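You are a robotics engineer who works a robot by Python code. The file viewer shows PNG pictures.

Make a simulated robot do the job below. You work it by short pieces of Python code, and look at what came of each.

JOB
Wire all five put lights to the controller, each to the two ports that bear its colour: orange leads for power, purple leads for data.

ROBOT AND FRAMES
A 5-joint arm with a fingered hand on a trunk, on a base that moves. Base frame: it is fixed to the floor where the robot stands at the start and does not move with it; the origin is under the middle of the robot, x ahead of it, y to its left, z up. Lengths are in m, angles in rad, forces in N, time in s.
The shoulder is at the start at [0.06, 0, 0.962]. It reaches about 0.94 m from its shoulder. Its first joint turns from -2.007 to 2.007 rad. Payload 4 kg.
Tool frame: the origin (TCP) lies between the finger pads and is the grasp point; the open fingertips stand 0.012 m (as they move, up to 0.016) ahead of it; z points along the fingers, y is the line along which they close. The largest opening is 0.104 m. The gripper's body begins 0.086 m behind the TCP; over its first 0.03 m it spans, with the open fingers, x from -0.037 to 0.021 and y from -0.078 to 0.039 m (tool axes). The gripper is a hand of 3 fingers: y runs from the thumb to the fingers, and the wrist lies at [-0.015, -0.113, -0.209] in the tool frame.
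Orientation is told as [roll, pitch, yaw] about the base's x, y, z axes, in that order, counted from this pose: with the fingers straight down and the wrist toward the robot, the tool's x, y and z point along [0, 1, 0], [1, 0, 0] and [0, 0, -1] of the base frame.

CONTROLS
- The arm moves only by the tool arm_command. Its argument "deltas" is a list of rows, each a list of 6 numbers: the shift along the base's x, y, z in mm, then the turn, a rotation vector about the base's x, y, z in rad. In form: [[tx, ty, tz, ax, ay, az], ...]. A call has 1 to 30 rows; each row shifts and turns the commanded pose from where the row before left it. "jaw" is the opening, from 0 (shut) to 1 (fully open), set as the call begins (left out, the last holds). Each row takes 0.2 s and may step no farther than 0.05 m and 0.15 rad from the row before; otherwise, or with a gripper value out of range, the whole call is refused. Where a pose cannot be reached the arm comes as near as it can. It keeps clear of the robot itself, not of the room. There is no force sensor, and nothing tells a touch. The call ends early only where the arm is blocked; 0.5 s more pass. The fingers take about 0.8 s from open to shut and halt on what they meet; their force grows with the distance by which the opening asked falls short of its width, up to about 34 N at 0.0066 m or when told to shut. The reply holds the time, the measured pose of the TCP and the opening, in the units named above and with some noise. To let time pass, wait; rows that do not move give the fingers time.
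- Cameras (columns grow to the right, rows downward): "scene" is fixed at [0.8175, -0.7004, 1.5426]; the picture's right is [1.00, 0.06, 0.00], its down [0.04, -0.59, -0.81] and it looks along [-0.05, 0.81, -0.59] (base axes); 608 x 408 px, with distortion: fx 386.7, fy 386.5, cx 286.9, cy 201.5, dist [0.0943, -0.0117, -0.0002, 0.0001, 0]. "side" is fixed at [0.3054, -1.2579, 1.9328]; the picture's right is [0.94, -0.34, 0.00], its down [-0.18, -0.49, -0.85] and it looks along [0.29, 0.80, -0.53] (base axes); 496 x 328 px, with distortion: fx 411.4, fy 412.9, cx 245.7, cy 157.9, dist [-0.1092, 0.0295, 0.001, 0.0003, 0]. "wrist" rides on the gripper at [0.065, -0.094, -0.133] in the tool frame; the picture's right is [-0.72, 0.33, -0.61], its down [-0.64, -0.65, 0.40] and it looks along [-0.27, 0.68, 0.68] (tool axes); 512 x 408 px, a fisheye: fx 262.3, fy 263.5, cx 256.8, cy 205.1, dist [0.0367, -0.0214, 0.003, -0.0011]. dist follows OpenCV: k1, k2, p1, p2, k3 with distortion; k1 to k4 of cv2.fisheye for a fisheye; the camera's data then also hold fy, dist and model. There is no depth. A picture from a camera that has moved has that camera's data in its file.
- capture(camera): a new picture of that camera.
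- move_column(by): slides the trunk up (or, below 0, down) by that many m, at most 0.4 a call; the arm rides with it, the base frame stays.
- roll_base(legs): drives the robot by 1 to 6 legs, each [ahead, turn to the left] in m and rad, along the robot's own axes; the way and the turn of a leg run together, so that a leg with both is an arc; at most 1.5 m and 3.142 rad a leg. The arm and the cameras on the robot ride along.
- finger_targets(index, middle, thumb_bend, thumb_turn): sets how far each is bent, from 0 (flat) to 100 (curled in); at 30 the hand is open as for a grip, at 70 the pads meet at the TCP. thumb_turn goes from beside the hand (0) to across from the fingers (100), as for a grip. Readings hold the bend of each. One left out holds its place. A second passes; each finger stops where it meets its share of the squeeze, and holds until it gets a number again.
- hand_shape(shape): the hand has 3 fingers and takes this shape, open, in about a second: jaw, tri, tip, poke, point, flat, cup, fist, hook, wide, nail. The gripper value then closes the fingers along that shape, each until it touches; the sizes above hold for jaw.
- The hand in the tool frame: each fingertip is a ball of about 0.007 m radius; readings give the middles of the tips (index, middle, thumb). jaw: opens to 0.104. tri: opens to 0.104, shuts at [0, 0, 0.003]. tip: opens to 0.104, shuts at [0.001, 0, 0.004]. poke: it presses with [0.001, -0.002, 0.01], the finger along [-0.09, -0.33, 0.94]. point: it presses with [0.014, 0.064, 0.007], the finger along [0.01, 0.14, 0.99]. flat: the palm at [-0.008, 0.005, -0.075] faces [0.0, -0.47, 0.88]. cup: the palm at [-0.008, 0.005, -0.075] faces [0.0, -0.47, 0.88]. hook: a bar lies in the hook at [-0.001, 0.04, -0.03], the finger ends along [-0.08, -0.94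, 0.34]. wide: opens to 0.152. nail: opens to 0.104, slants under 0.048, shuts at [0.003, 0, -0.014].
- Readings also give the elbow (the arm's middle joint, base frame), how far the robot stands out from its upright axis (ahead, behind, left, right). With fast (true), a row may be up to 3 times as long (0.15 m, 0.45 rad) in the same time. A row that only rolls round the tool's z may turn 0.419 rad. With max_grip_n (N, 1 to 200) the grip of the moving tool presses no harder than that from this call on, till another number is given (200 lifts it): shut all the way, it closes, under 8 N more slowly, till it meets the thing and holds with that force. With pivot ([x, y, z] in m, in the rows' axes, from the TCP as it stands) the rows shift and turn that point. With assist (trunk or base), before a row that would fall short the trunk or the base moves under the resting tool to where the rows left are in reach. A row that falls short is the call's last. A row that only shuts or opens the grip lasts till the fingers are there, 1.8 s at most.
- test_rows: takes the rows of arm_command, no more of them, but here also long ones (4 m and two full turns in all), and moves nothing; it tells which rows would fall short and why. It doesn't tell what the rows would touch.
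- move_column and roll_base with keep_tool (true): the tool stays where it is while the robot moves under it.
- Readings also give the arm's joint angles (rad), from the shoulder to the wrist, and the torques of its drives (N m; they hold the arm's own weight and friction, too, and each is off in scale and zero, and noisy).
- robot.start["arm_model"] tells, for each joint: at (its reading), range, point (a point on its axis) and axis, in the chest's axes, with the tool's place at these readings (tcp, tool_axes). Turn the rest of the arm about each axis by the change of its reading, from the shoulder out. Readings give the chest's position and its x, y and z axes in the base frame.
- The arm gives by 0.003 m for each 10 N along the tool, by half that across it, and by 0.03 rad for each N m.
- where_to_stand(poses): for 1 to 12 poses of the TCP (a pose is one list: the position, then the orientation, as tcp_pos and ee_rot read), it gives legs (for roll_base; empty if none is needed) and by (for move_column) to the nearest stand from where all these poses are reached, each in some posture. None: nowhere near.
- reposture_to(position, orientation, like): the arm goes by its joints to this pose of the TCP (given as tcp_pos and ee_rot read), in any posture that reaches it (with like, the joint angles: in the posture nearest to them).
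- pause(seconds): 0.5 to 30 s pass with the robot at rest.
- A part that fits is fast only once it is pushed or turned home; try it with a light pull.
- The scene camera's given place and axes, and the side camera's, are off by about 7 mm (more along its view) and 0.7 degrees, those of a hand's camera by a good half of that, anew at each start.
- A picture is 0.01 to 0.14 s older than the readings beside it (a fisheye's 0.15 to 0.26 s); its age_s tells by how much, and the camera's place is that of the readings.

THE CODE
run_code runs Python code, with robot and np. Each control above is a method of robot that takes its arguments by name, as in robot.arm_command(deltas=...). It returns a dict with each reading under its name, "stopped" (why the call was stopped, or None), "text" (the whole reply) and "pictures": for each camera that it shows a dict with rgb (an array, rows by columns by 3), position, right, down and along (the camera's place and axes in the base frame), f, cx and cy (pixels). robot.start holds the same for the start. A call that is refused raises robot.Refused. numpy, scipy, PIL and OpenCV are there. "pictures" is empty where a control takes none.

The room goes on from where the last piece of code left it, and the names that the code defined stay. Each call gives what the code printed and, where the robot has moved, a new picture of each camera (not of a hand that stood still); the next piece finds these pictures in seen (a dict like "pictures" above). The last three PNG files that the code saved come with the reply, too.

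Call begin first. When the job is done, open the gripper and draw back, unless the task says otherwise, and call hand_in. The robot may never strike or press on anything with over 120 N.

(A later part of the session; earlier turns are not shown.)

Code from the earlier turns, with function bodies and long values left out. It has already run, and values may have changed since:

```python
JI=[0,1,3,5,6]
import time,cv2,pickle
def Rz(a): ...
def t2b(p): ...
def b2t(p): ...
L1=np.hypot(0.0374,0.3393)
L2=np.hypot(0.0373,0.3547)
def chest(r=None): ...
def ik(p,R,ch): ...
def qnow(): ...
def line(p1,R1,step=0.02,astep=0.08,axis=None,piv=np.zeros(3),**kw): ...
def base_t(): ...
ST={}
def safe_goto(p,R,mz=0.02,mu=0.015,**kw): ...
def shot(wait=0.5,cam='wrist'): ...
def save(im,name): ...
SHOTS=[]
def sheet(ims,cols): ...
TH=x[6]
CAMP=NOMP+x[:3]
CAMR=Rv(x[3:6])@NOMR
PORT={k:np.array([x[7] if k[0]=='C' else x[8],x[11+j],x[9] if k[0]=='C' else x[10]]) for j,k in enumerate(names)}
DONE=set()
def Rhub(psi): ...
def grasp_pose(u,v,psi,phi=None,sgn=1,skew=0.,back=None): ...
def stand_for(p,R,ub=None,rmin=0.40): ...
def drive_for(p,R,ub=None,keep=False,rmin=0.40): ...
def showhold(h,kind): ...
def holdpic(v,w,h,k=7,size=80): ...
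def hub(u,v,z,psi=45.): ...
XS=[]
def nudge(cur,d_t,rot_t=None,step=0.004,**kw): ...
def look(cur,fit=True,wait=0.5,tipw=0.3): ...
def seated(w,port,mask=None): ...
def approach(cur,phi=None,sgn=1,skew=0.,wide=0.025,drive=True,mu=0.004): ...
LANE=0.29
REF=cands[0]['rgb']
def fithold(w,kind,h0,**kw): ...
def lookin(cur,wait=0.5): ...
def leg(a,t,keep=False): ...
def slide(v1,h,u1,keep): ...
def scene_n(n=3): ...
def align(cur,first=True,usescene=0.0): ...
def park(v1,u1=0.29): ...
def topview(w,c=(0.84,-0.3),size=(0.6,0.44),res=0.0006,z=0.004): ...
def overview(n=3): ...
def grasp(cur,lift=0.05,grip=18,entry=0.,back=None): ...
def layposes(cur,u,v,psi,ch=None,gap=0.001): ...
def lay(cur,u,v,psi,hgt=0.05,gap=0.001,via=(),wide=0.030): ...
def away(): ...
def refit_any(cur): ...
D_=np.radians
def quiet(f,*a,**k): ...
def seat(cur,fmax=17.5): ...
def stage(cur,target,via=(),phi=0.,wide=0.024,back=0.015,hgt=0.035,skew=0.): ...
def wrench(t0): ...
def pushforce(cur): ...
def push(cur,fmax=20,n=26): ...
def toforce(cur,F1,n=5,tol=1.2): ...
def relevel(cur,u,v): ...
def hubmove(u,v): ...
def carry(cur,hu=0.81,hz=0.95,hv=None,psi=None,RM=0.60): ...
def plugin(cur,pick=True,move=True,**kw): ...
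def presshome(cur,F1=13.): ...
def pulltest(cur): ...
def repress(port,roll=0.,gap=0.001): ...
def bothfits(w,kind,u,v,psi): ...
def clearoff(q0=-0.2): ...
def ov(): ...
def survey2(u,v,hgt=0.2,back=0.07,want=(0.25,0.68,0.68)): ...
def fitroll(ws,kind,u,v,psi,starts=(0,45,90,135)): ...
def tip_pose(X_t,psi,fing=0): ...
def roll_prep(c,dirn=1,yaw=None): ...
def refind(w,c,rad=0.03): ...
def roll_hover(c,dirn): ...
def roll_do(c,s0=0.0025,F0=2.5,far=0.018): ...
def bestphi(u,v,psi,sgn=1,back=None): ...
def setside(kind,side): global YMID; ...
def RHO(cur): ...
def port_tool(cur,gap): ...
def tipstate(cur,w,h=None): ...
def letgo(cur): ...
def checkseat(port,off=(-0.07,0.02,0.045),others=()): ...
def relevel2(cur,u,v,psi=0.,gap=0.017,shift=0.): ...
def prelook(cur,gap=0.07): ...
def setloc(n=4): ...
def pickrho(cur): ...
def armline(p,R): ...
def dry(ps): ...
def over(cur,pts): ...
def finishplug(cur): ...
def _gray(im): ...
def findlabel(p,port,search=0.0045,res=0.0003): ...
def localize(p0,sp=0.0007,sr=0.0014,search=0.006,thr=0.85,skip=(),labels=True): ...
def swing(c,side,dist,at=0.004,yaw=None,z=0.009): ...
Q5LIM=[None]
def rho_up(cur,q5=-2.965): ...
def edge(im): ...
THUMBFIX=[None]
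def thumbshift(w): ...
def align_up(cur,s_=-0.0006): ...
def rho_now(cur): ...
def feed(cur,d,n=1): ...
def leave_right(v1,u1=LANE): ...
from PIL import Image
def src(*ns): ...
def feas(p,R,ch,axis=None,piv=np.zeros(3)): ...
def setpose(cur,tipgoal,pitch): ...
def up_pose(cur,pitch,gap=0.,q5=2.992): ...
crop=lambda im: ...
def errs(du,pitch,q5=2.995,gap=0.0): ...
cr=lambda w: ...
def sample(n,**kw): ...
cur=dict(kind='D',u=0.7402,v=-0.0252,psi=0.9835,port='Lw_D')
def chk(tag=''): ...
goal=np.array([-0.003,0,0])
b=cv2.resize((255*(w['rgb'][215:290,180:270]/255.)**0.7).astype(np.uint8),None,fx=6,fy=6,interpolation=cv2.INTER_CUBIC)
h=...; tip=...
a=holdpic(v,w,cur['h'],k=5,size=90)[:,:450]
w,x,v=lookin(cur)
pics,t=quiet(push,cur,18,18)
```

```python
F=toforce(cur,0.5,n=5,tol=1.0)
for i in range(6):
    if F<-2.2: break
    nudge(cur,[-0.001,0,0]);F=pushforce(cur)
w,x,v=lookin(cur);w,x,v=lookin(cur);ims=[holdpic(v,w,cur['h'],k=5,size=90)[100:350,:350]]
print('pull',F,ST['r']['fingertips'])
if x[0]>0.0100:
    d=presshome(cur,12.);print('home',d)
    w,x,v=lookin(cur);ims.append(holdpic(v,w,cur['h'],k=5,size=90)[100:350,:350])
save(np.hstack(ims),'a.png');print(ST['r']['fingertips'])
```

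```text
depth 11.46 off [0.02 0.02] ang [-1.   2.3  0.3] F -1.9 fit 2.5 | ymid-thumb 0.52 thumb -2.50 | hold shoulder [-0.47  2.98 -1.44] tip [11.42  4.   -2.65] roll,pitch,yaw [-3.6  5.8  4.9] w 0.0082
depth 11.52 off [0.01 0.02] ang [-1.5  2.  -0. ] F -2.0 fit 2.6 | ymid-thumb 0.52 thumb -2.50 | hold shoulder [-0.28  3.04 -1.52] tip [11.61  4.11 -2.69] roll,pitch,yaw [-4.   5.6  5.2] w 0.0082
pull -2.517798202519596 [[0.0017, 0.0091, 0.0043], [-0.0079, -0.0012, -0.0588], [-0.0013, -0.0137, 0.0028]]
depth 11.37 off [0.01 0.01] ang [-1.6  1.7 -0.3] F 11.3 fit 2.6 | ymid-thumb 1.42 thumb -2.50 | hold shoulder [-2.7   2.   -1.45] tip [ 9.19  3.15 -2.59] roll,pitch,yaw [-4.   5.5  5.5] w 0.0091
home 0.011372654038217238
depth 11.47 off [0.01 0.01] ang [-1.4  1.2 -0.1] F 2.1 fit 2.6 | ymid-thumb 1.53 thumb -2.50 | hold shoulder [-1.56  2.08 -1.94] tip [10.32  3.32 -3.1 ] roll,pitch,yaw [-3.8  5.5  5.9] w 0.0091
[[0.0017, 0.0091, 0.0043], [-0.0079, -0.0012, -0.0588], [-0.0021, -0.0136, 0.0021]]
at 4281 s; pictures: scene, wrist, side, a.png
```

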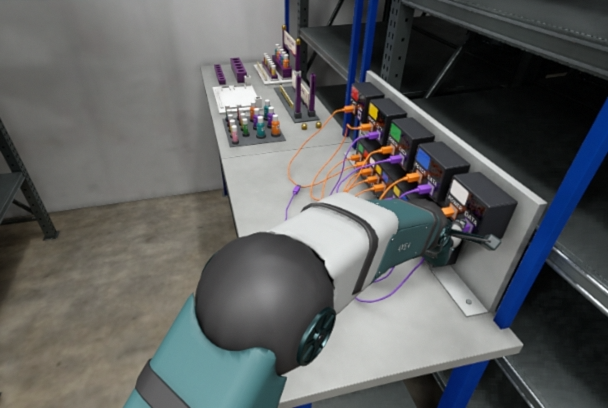

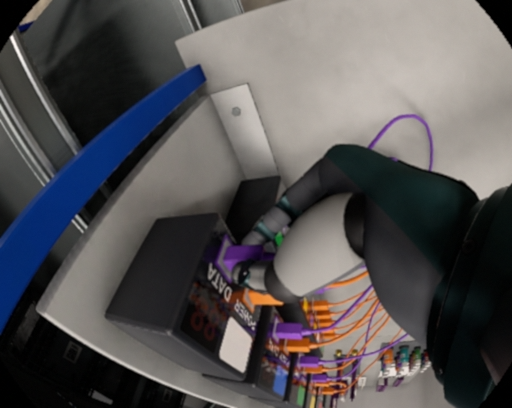

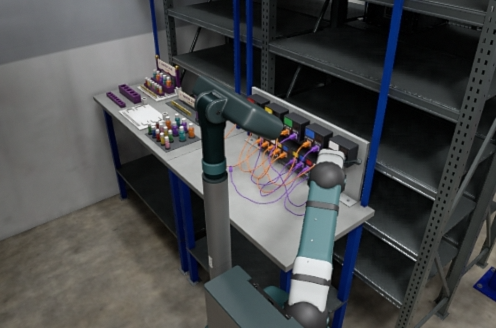

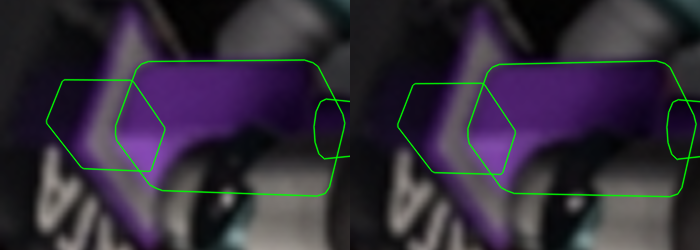

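```python
b=letgo(cur);save(b,'a.png')
pickle.dump(dict(DONE=DONE,PORT=PORT,TH=TH,CAMP=CAMP,CAMR=CAMR,XS=XS,REF=REF),open('state.pkl','wb'))
pc,Rc=ST['cmd'];line(pc+t2b([-0.02,-0.04,0.0]),Rc,step=0.01)
w=localize(shot());SHOTS.pop()
for p_ in ['Lw_D','Lw_P','Lb_D']:
    try: _=seated(w,p_)
    except Exception as e: print(p_,e)
Image.fromarray(w['rgb'].astype(np.uint8)).resize((1024,816),Image.BICUBIC).save('w.png');print(len(DONE))
```

```text
Lw_D shoulder off mm [-0.91  0.03  0.06] deg [ 4.7  0.8 -0.2] fit 3.8
Lw_D shoulder off mm [-1.15  0.02  0.04] deg [ 5.9  0.6 -0.3] fit 3.9
Lw_P shoulder off mm [-1.47  0.02  0.06] deg [20.  -0.7  1.8] fit 4.6
Lb_D shoulder off mm [-0.28  0.01  0.04] deg [13.3 -1.  -0.8] fit 5.1
19
at 4288 s; pictures: scene, wrist, side, a.png, w.png
```

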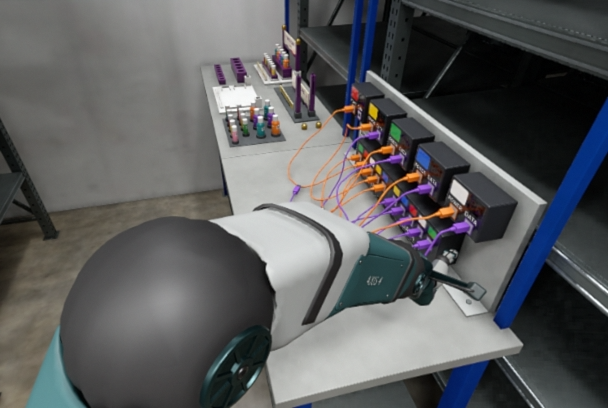

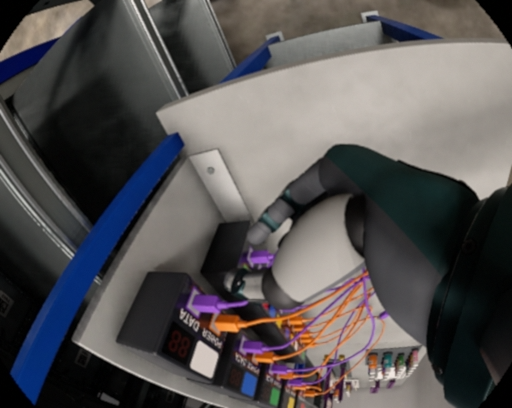

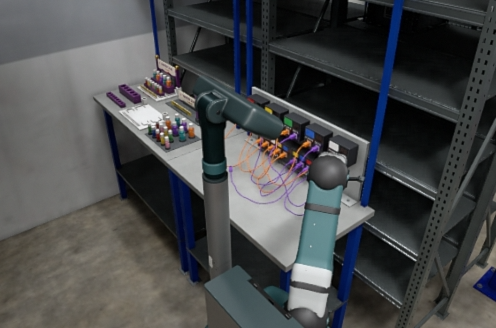

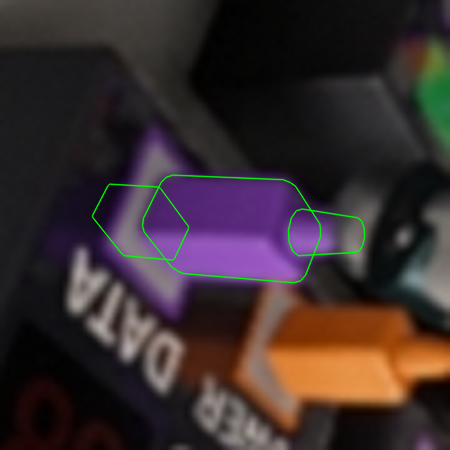

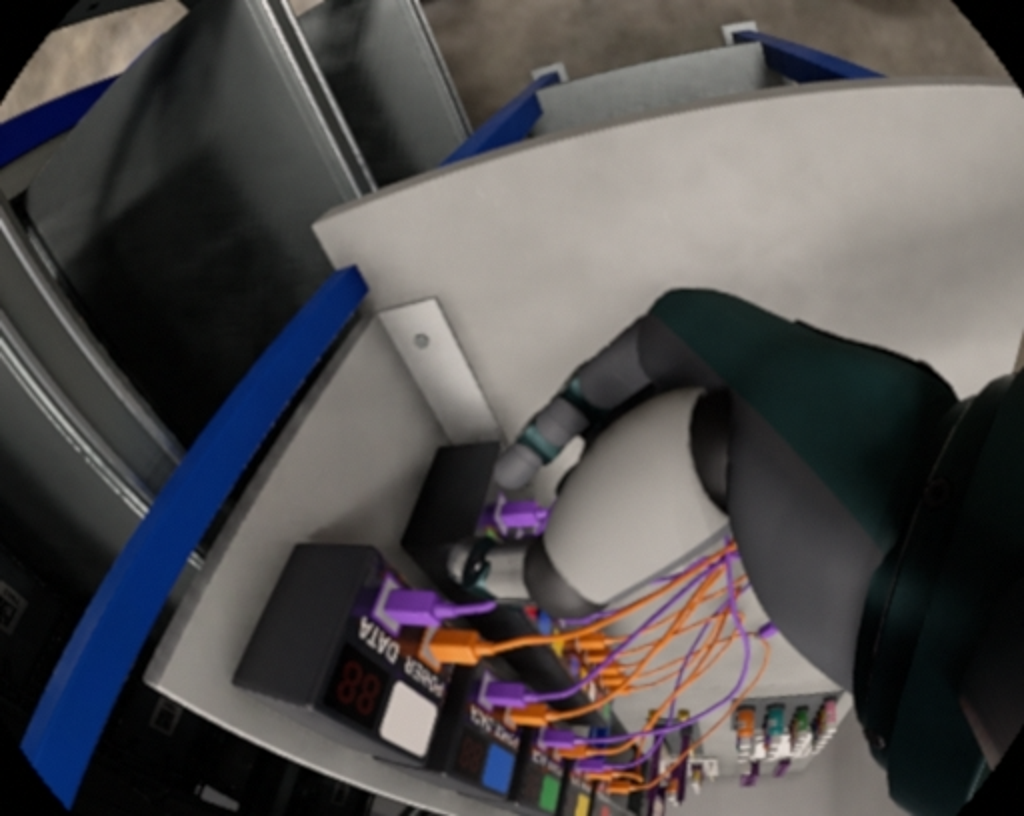

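```python
pc,Rc=ST['cmd'];line(pc+t2b([-0.08,-0.01,0.06]),Rc,step=0.015)
Q5LIM[0]=None;SHADE[0]=False;THUMBFIX[0]=None;setside('D',0)
q=qnow();print(q)
safe_goto(t2b([0.76,-0.55,1.16]),Rhub(D_(265)),step=0.025,astep=0.08,mu=0.02);print(qnow())
p,R=grasp_pose(0.8443,0.0463,0.9814,D_(54));s_=stand_for(p,R,rmin=0.38);print(s_)
leave_right(s_[1]-0.0,s_[0]);print(base_t())
ov()
```

```text
[-0.679  0.192  2.014  0.091 -2.955]
[-0.815  0.363  1.321  1.452 -1.559]
(np.float64(0.2099538743456793), np.float64(-0.14212471649316674))
[ 0.1961 -0.1406  1.7209]
at 4307 s; pictures: scene, wrist, side, o.png, s.png
```

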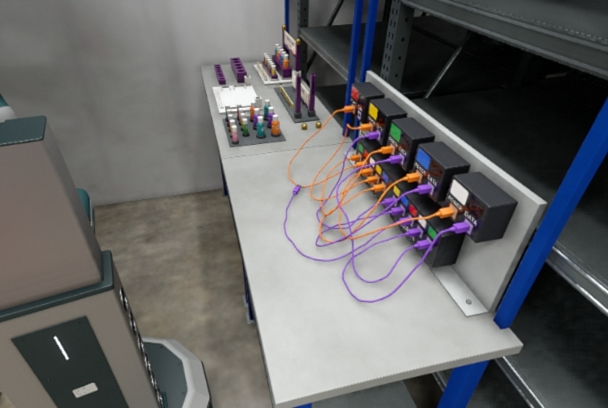

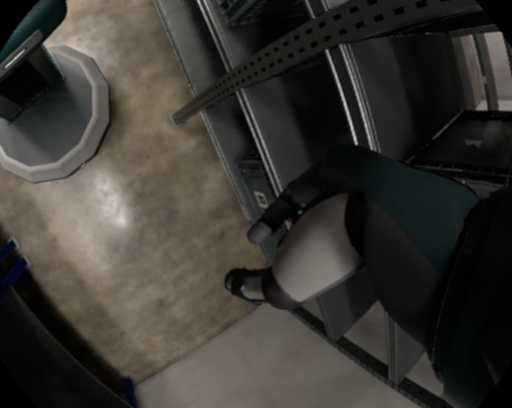

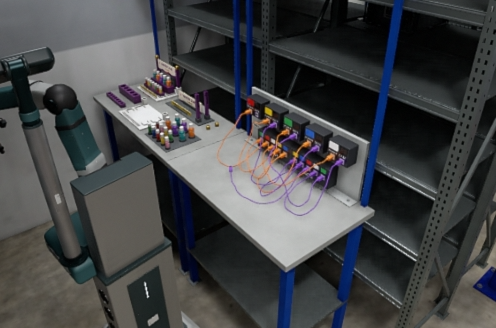

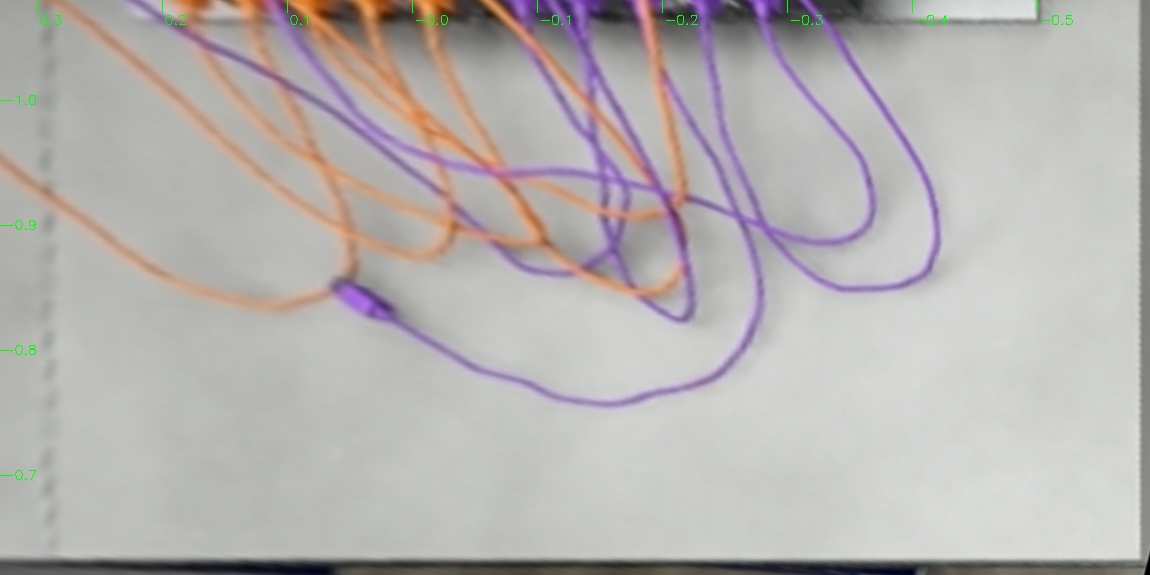

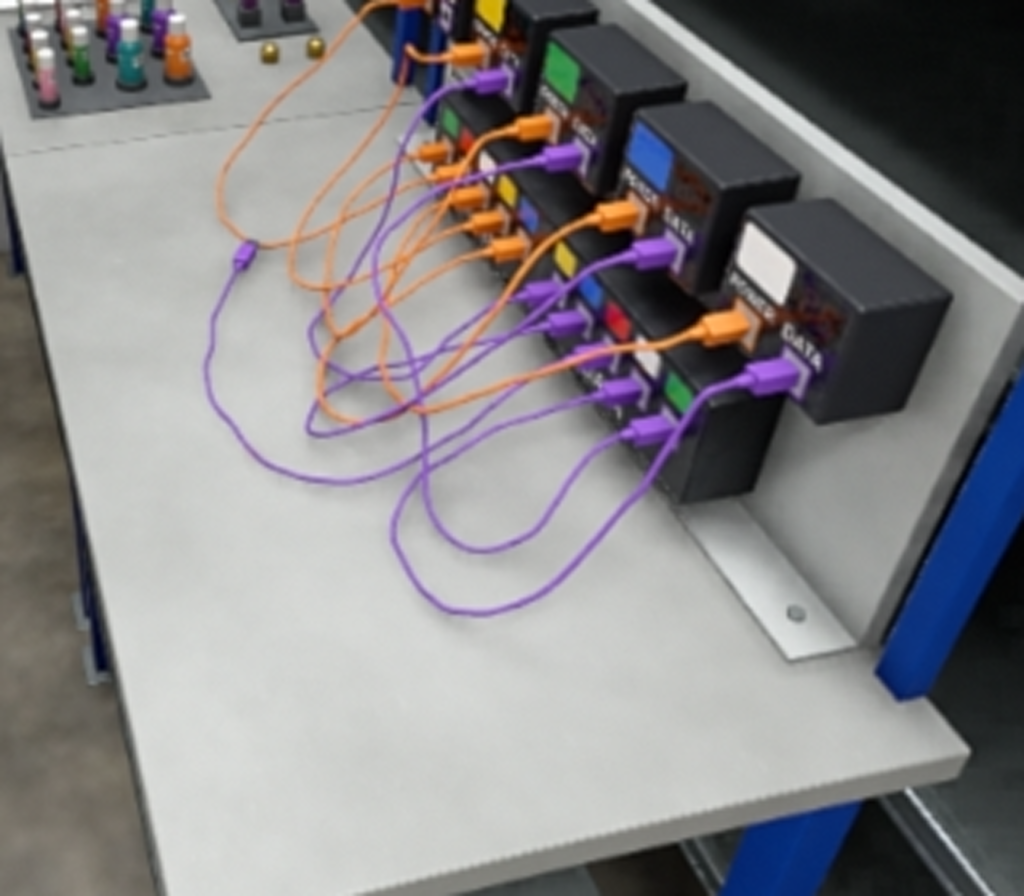

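```python
cur=dict(kind='D',u=0.8443,v=0.0463,psi=0.9814,port='Lr_D')
a=approach(cur,phi=D_(54))
w=localize(shot());SHOTS.pop()
r_,im=bothfits(w,'D',cur['u'],cur['v'],cur['psi']);setside('D',0)
save(a,'a.png');print(base_t())
```

```text
stand [ 0.2053 -0.1468 -0.0231] wanted 0.210 -0.142 az err deg 0.25
hover fit [0.8456 0.0468 0.9821] psi 56.3 e 4.1 moved mm [1.3 0.5]
D flat [0.8457 0.0469 0.9843] 3.96 | side [0.843  0.0469 1.0259] 4.43 psi 56
[ 0.2053 -0.1468 -0.0231]
at 4323 s; pictures: scene, wrist, side, a.png
```

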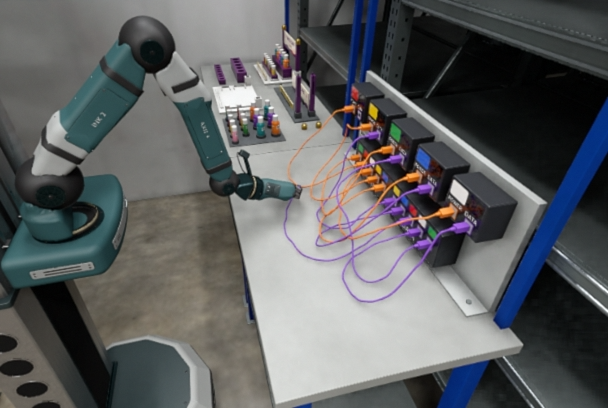

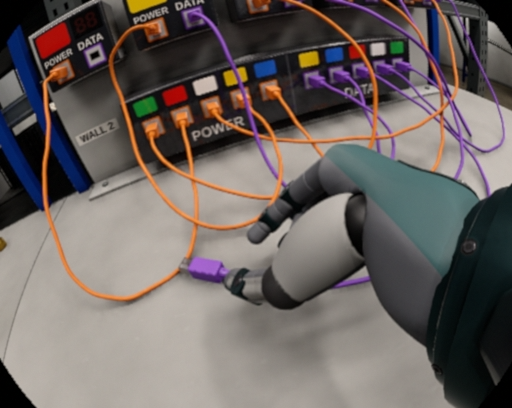

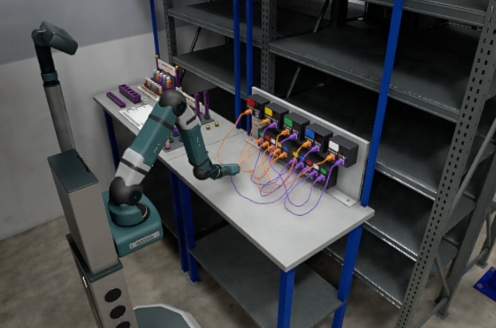

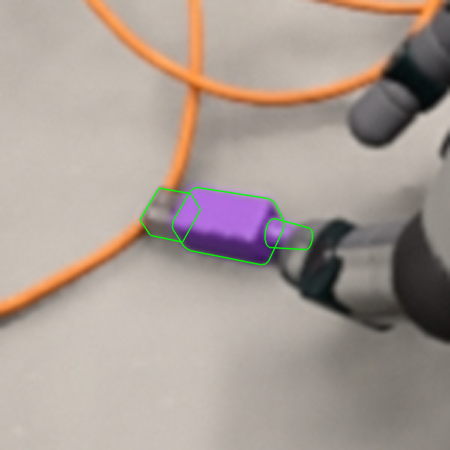

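```python
b=grasp(cur,grip=15,back=0.017);save(b,'a.png')
p,R=port_tool(cur,0.0);print(stand_for(p,R),stand_for(p,R,0.35),np.degrees(armline(p,R)[1]),L1+L2)
```

```text
before closing: off mm [-0.1 -0.1  3.9] [-0.3 -0.2  0.6] w 0.0264 tq [-0.4, -16.97, -4.53, -1.06, 0.01]
held width 0.0101 [[0.001, 0.0106, 0.004], [-0.0096, -0.0023, -0.0593], [-0.0004, -0.0139, 0.0028]]
hold shoulder [ 0.96 -0.03 -1.74] tip [12.92 -0.14 -2.72] roll,pitch,yaw [-0.3  4.7 -0.5] fit 4.3
(np.float64(0.29), np.float64(0.6409740358015825)) (0.35, np.float64(0.5886222642419675)) -41.10565831891116 0.6980108489656557
at 4331 s; pictures: scene, wrist, side, a.png
```

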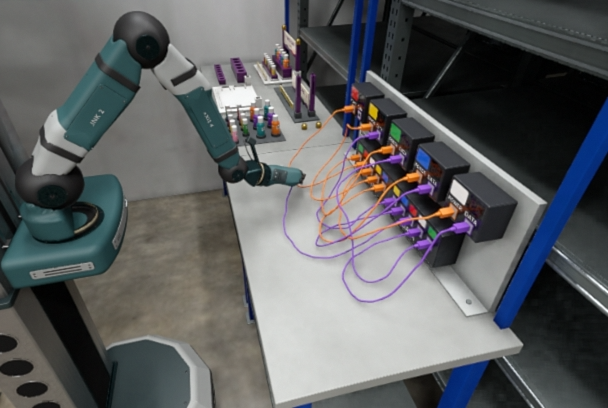

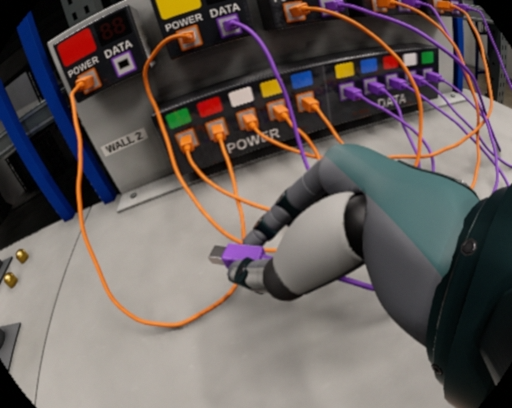

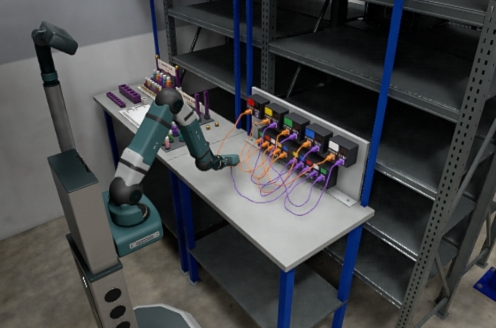

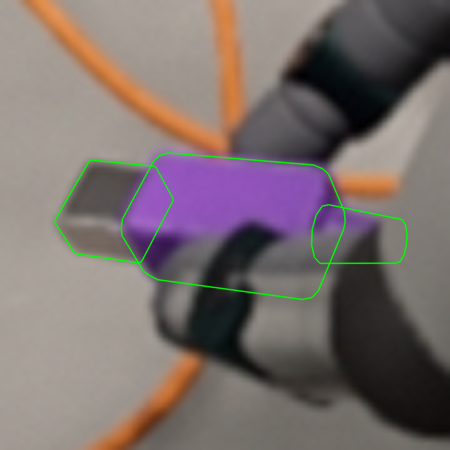

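```python
pc,Rc=ST['cmd'];line(pc+t2b([-0.05,-0.03,0.04]),Rc,step=0.012)
hub(0.755,-0.075,1.01,60.)
leg(0.085,0,True);print(base_t(),qnow())
slide(0.25,-np.pi/2,LANE,True);print(base_t(),qnow())
hub(0.77,0.11,0.99,70.)
save(chk('hub'),'a.png')
s=scene_n(2)['rgb'].astype(np.uint8)
save(cv2.resize(s[90:310,220:500],None,fx=3.6,fy=3.6,interpolation=cv2.INTER_CUBIC),'s.png')
```

```text
[ 0.2899 -0.1455 -0.0171] [-0.101  0.169  2.026  0.946  1.279]
[ 0.2824  0.2519 -1.5521] [-0.965  0.599  1.382  1.161  0.618]
hub shoulder [ 2.11  0.41 -0.18] tip [14.11  0.39 -0.19] roll,pitch,yaw [ 0.6  0.1 -0.1] fit 4.6 thumb [-0.2 -3.3] 0.77 [0.001, 0.0105, 0.0037] [0.0004, -0.0137, 0.0029]
at 4368 s; pictures: scene, wrist, side, a.png, s.png
```

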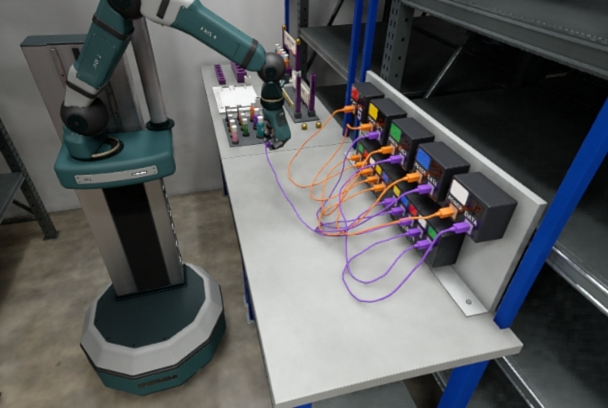

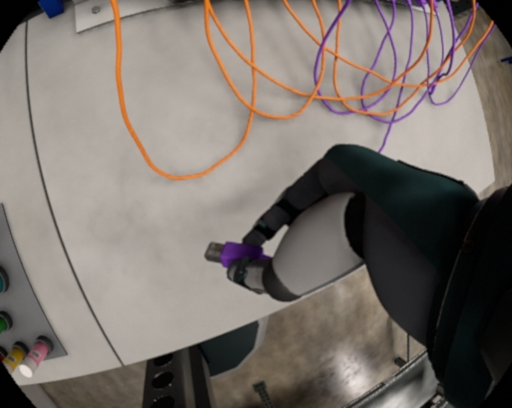

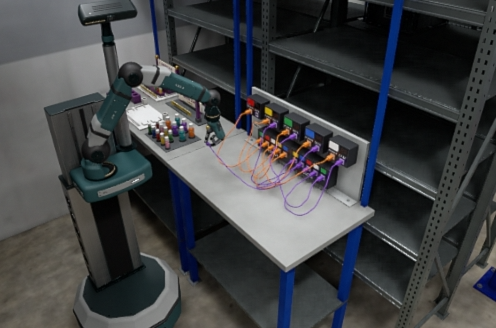

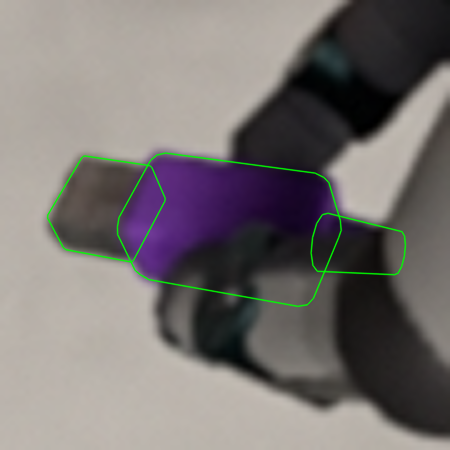

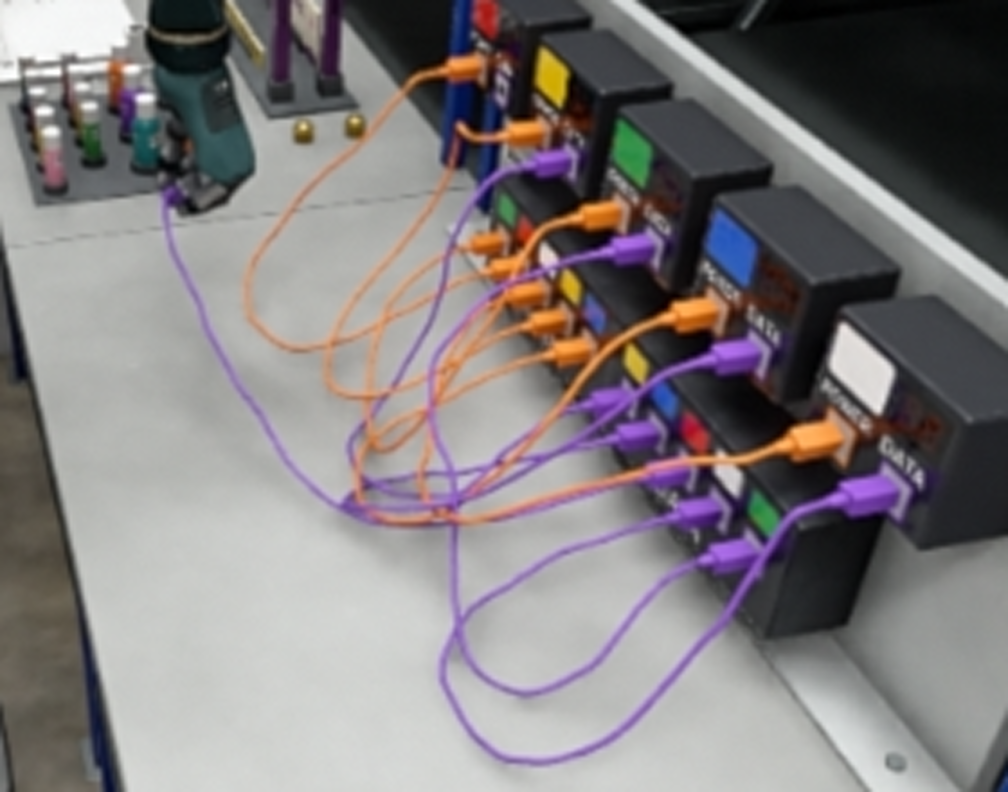

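```python
w=localize(shot());SHOTS.pop();h,e,v,sd=fithold(w,'D',cur['h'],sy=0.0001,tipw=0.3);cur['h']=h;print(showhold(h,'D'))
hub(0.76,0.13,0.97,60.)
p,R=port_tool(cur,0.0);s_=stand_for(p,R,0.345);print(s_)
pc,Rc=ST['cmd'];print('D at lane',ik(pc,Rc,(t2b([0.285,s_[1],1.096]),Rz(TH)))[1])
drive_for(p,R,ub=0.345,keep=True)
print(base_t(),qnow(),b2t(ST['cmd'][0]))
save(chk('hub'),'a.png')
```

```text
shoulder [2.61 0.38 2.05] tip [14.55  0.39  3.29] roll,pitch,yaw [-0.2 -5.9  0.1]
(0.345, np.float64(0.6836439303321147))
D at lane 0.7305933193537111
stand [0.3528 0.6371 0.0929] wanted 0.345 0.684 az err deg 1.95
[0.3528 0.6371 0.0929] [1.126 0.942 0.906 1.293 0.173] [0.7497 0.1239 0.9676]
hub shoulder [2.88 1.38 1.23] tip [14.79  2.33  2.31] roll,pitch,yaw [ 0.1 -5.2  4.5] fit 4.7 thumb [-0.8 -2.7] 0.76 [0.001, 0.0118, 0.0039] [-0.0004, -0.0133, 0.0031]
at 4410 s; pictures: scene, wrist, side, a.png
```

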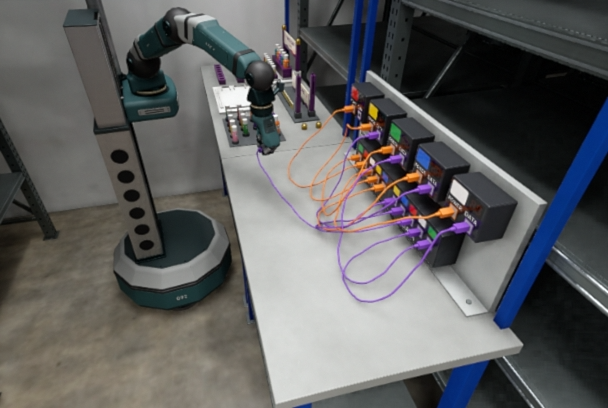

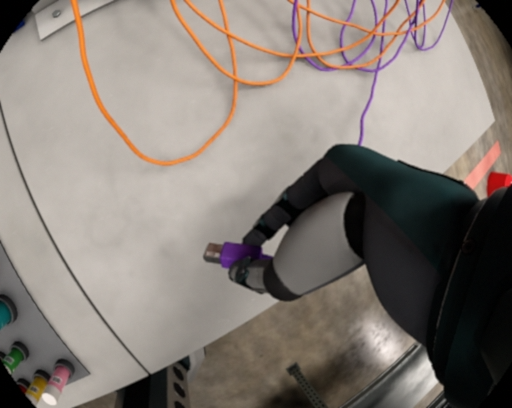

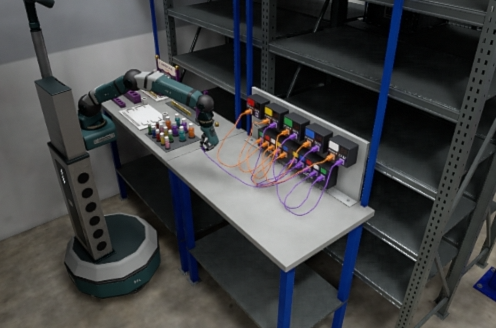

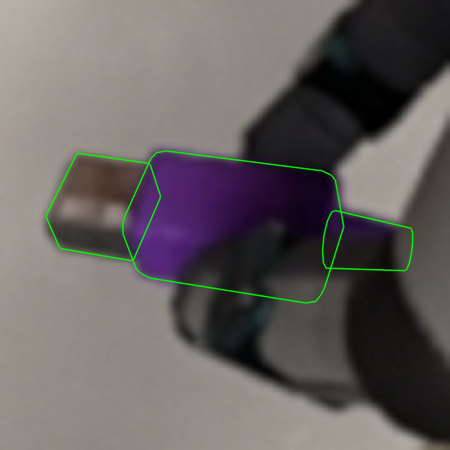

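```python
w=localize(shot());SHOTS.pop();h,e,v,sd=fithold(w,'D',cur['h'],sy=0.0001,tipw=0.3);cur['h']=h;print(showhold(h,'D'))
over(cur,[(0.83,0.115,1.075)])
cur['bg']=scene_n()['rgb']
over(cur,[(0.92,0.112,1.085)])
a=prelook(cur,gap=0.028);save(a,'a.png')
print(ST['r']['fingertips'],qnow())
s=scene_n(2)['rgb'].astype(np.uint8)
save(cv2.resize(s[90:310,220:500],None,fx=3.6,fy=3.6,interpolation=cv2.INTER_CUBIC),'s.png')
```

```text
shoulder [3.19 1.26 1.76] tip [15.1   1.9   3.04] roll,pitch,yaw [ 0.1 -6.1  3.1]
hold shoulder [2.68 0.87 3.  ] tip [14.53  1.21  4.84] roll,pitch,yaw [-1.5 -8.8  1.7] fit 3.9
rho 0.0 az err 5.8 D 0.632
[[0.0011, 0.0105, 0.0036], [-0.0096, -0.0023, -0.0593], [0.0016, -0.014, 0.0035]] [0.89  0.724 1.307 0.113 1.086]
at 4424 s; pictures: scene, wrist, side, a.png, s.png
```

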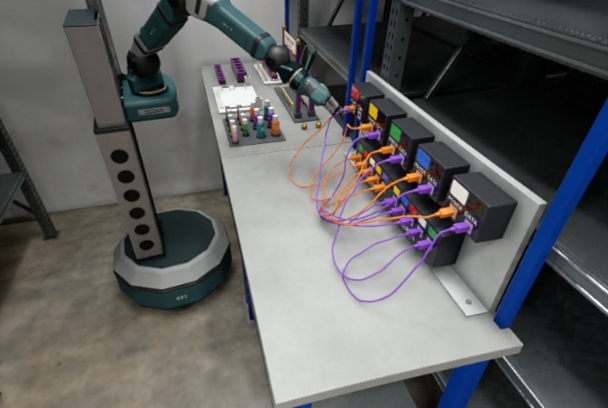

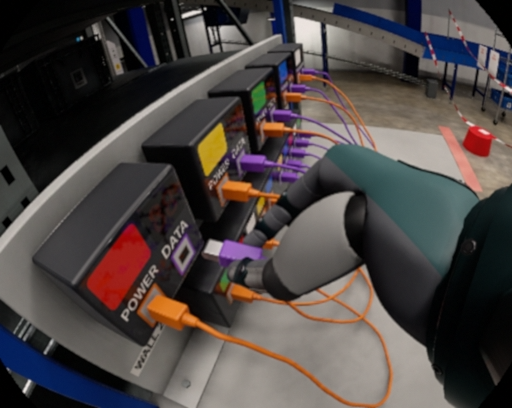

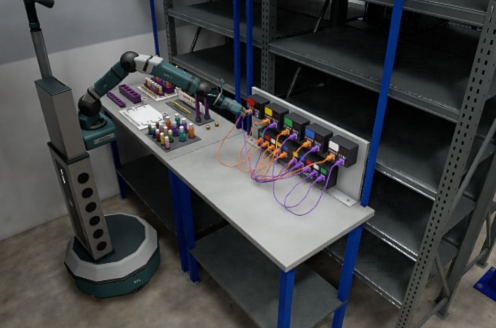

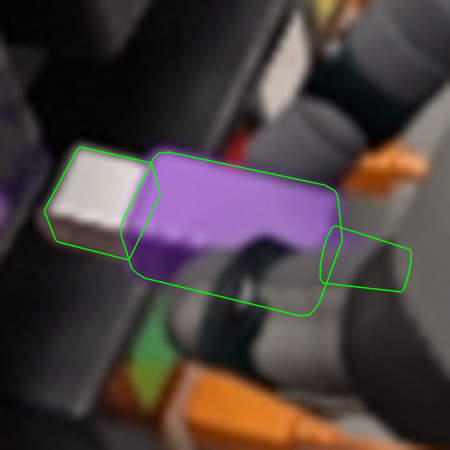

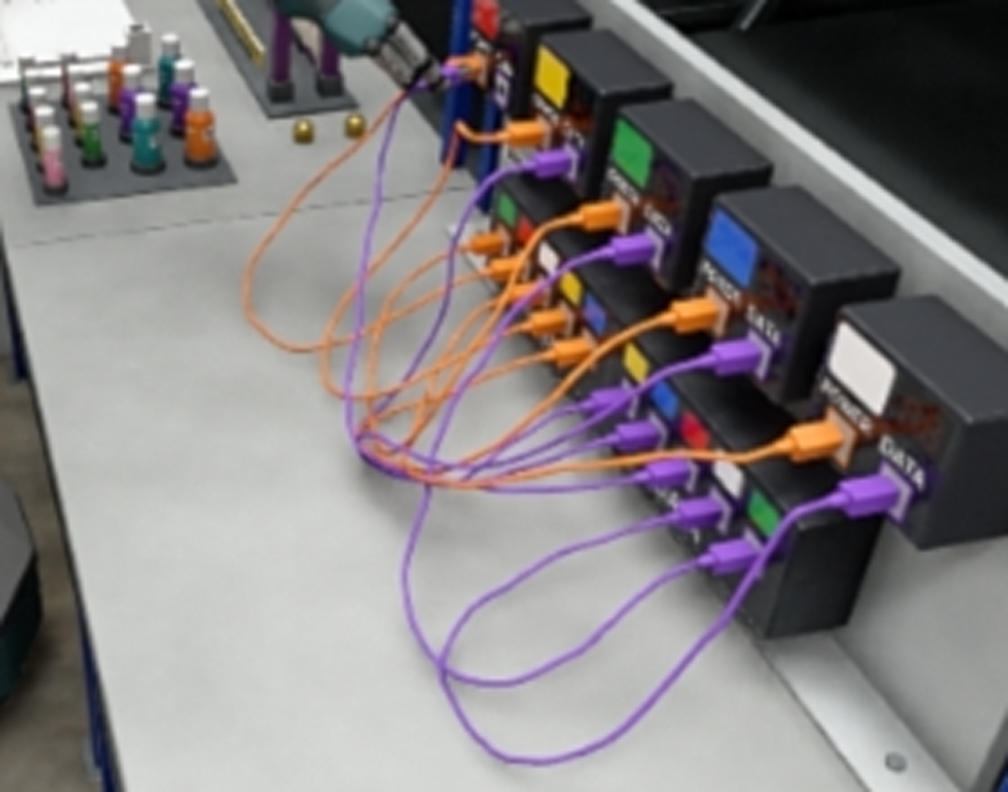

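```python
line(*feas(*port_tool(cur,0.02),chest()),step=0.008)
a,t=quiet(align,cur,False);print('\n'.join(l[:130] for l in t.strip().split('\n')))
save(a,'a.png')
w,h,v,tip,ang=look(cur,tipw=0.1);print(showhold(h,'D'),'| pre',showhold(cur['h_pre'],'D'),'s',cur['s'],ST['r']['fingertips'])
save(cv2.resize((255*(w['rgb'][215:290,180:270]/255.)**0.7).astype(np.uint8),None,fx=6,fy=6,interpolation=cv2.INTER_CUBIC),'b.png')
```

```text
tip [-19.24   1.89   2.62] ang [ 1.  -1.7  0.8] | by hand [-19.01   1.71   1.36] | fit 4.3 n4 lag [1.  0.5 0.8] tq [-0.51, -22.13,
tip [-14.16   1.4    2.37] ang [ 1.5 -4.9  4.9] | by hand [-12.63  -0.5   -0.09] | fit 4.6 n4 lag [0.3 0.  0.6] tq [-0.46, -22.3, 
hold shoulder [0.64 2.58 5.37] tip [12.28  3.47  8.17] roll,pitch,yaw [ -1.7 -13.5   4.4] thumb -4.20
scene depth shift 0.00 mm n 37 rms 3.3 [77.  4.]
tip [-3.33 -0.49  0.1 ] ang [ 5.7 -2.4  4.4] | by hand [-3.33 -0.49  0.1 ] | fit 0.0 n3 lag [-0.  -0.5  0.8] tq [-0.58, -23.09, -8
tip [-2.63 -0.91  0.68] ang [ 5.7 -4.5  3.2] | by hand [-3.36 -0.41  0.12] | fit 4.3 n3 lag [-0.  -0.4  0.8] tq [-0.47, -22.88, -8.85, -0.88, 0.03] w 0.0124
shoulder [1.33 2.35 5.67] tip [12.86  3.04  8.91] roll,pitch,yaw [ -1.5 -15.7   3.4] | pre shoulder [0.64 2.58 5.37] tip [12.28  3.47  8.17] roll,pitch,yaw [ -1.7 -13.5   4.4] s 4.336808689942018e-18 [[0.0011, 0.0105, 0.0036], [-0.0096, -0.0023, -0.0593], [0.0001, -0.0143, 0.0029]]
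at 4429 s; pictures: scene, wrist, side, a.png, b.png
```

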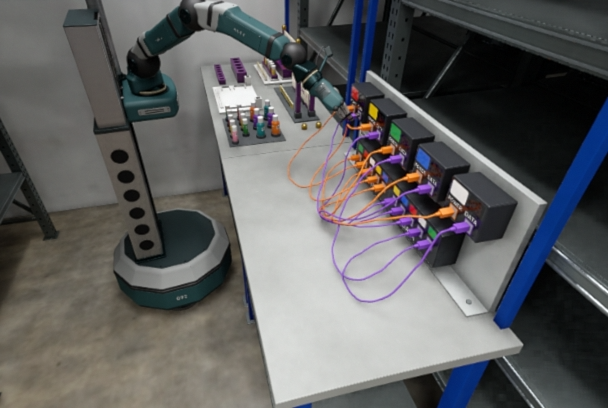

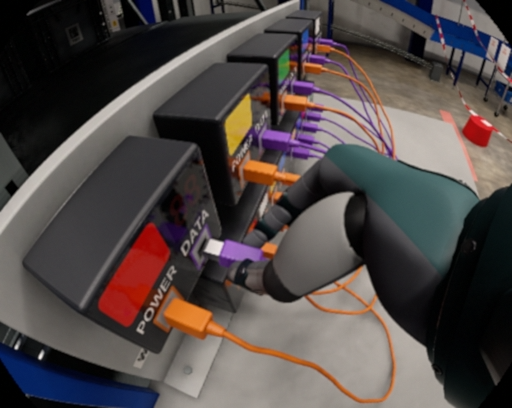

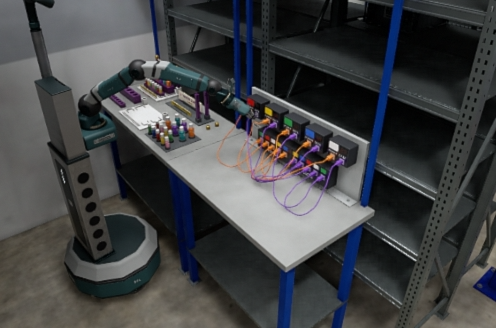

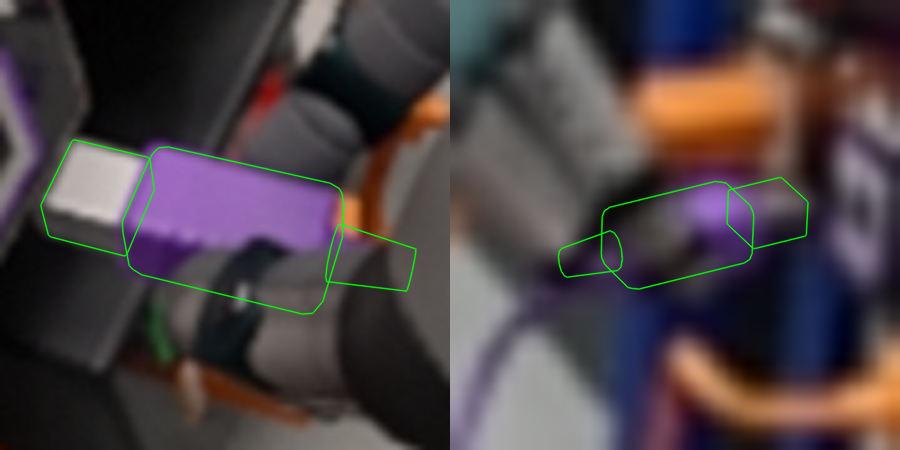

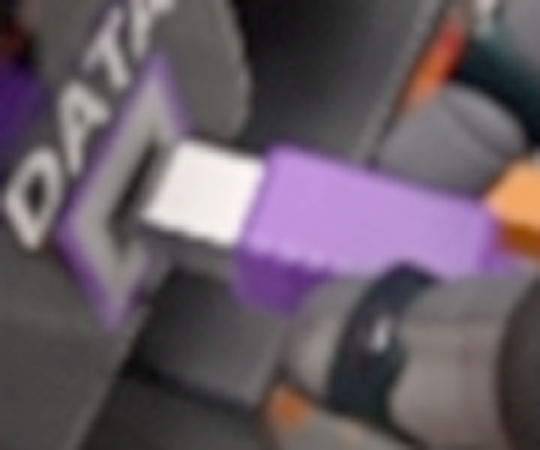

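```python
cur['h']=h
for i in range(2):
    nudge(cur,(np.array([-0.0025,0,-0.0002])-tip)*0.8)
    w,h,v,tip,ang=look(cur,tipw=0.1);cur['h']=h;print('   ',showhold(h,'D'))
    if np.abs(tip[1:]).max()<0.0005: break
cur['t0']=np.array(ST['r']['joint torques'])[JI];pics=[];cur.pop('x',None)
if np.abs(tip[1:]).max()<0.001 and np.abs(ang).max()<8.5:
    w=feed(cur,[0.0012,0,0],5)
    w,x,v=lookin(cur)
    save(sheet(pics,3),'a.png');save(holdpic(v,w,cur['h'],k=5,size=90)[:,:450],'b.png');print(ST['r']['fingertips'],ST['r']['gripper_width'])
```

```text
tip [-2.29 -0.03  0.81] ang [ 5.8 -4.9  3. ] | by hand [-2.28  0.03  0.6 ] | fit 4.3 n2 lag [ 0.2 -0.2  1.4] tq [-0.41, -22.87, -8.93, -0.88, 0.04] w 0.0124
    shoulder [1.3  2.35 5.8 ] tip [12.81  3.    9.12] roll,pitch,yaw [ -1.3 -16.1   3.2]
tip [-2.3  -0.02 -0.11] ang [ 5.8 -5.3  3.1] | by hand [-2.25 -0.02 -0.29] | fit 4.2 n2 lag [ 0.4 -0.2  1.1] tq [-0.55, -23.11, -8.87, -0.86, 0.03] w 0.0109
    shoulder [1.23 2.35 5.89] tip [12.72  3.02  9.29] roll,pitch,yaw [ -1.5 -16.5   3.3]
by hand [-1.92  0.68 -0.68] F [ 0.2 -0.2 -0.1]
by hand [-0.6   0.22 -1.32] F [-0.1  0.   0.1]
by hand [ 0.34  0.91 -1.2 ] F [ 0.6 -0.1  0.1]
by hand [ 0.67 -0.15 -0.5 ] F [1.9 0.6 0.3]
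by hand [ 1.58  0.47 -1.12] F [2.5 0.5 0.3]
depth 0.61 off [-0.  0.] ang [ 3.4 -8.3  3. ] F 2.3 fit 4.0 | ymid-thumb 1.38 thumb -2.68 | hold shoulder [0.29 1.85 5.94] tip [11.59  2.5   9.95] roll,pitch,yaw [ -4.2 -19.5   3.3] w 0.0088
[[0.0011, 0.0103, 0.0043], [-0.0096, -0.0023, -0.0593], [-0.0005, -0.0125, 0.0034]] 0.0088
at 4438 s; pictures: scene, wrist, side, a.png, b.png
```

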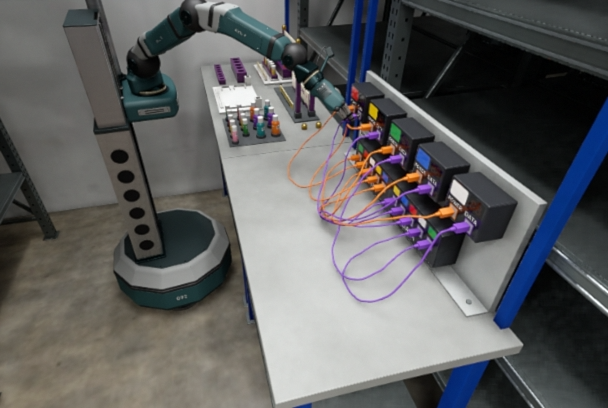

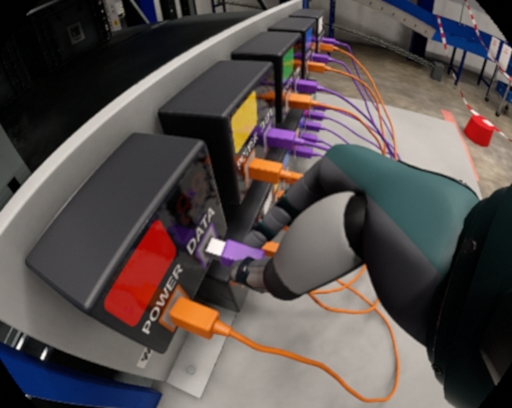

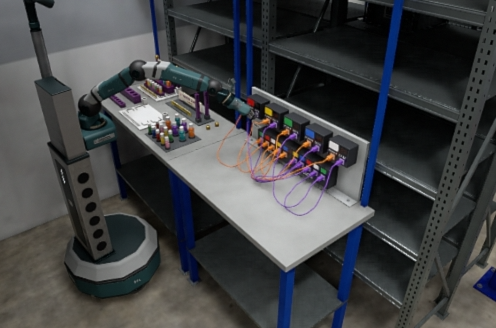

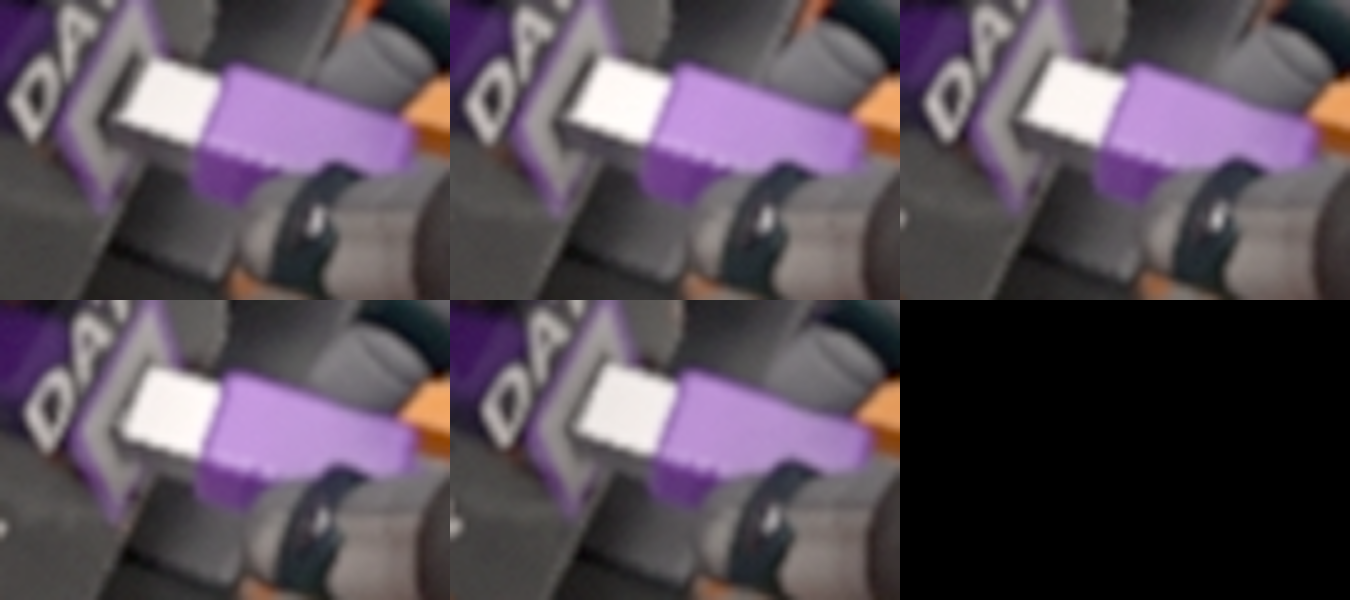

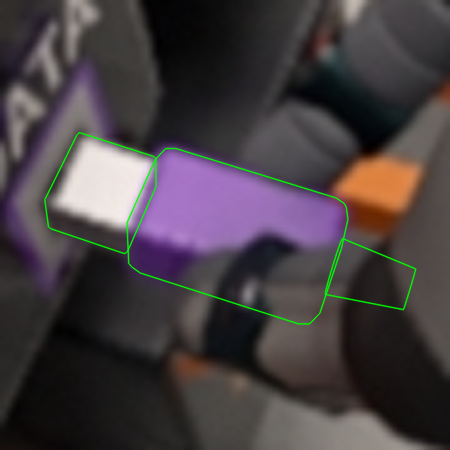

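```python
pics=[]
for i in range(5):
    if x[4]>-np.radians(2): break
    F=wrench(cur['t0'])
    nudge(cur,[0.0004 if F[0]<4 else 0.,np.clip(0.4*0.028*x[5],-0.0007,0.0007),np.clip(-0.6*0.028*x[4],0,0.0014)],step=0.002)
    w,x,v=lookin(cur);pics.append(holdpic(v,w,cur['h'],k=5,size=90)[80:350,:380]);print('   F',wrench(cur['t0']).round(1))
    if x[0]<-0.0005 or abs(np.degrees(x[4]))>11: break
save(sheet(pics,3),'a.png');print(ST['r']['fingertips'])
```

```text
depth 1.19 off [-0.01  0.01] ang [ 2.7 -9.1  4.8] F 4.8 fit 4.1 | ymid-thumb 1.70 thumb -2.48 | hold shoulder [0.41 1.75 5.06] tip [11.63  2.79  9.19] roll,pitch,yaw [ -5.6 -20.1   5.3] w 0.0088
   F [4.8 0.5 0.7]
depth 1.72 off [-0.01  0.01] ang [ 2.6 -9.9  5.1] F 4.0 fit 4.1 | ymid-thumb 2.57 thumb -2.44 | hold shoulder [1.32 0.92 4.52] tip [12.48  2.03  8.8 ] roll,pitch,yaw [ -5.9 -20.9   5.7] w 0.0087
   F [4.  1.4 0.9]
depth 2.03 off [-0.02  0.02] ang [ 3.  -8.6  5.6] F 3.2 fit 4.0 | ymid-thumb 3.36 thumb -2.35 | hold shoulder [2.27 0.22 3.17] tip [13.51  1.41  7.19] roll,pitch,yaw [ -5.3 -19.6   6.1] w 0.0087
   F [3.2 1.6 1.3]
depth 2.49 off [-0.03  0.02] ang [ 3.4 -6.6  6.2] F 4.4 fit 4.2 | ymid-thumb 3.65 thumb -2.35 | hold shoulder [2.52 0.05 2.14] tip [13.89  1.32  5.76] roll,pitch,yaw [ -5.  -17.6   6.4] w 0.0087
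   F [4.4 1.6 1.5]
depth 2.89 off [-0.03  0.02] ang [ 4.  -4.9  5.1] F 3.7 fit 4.1 | ymid-thumb 4.12 thumb -2.39 | hold shoulder [ 3.03 -0.69  1.38] tip [14.52  0.32  4.69] roll,pitch,yaw [ -4.  -16.    5.1] w 0.0084
   F [3.7 2.1 1.9]
[[0.0011, 0.0103, 0.0043], [-0.0096, -0.0023, -0.0593], [0.0018, -0.0135, 0.0025]]
at 4443 s; pictures: scene, wrist, side, a.png
```

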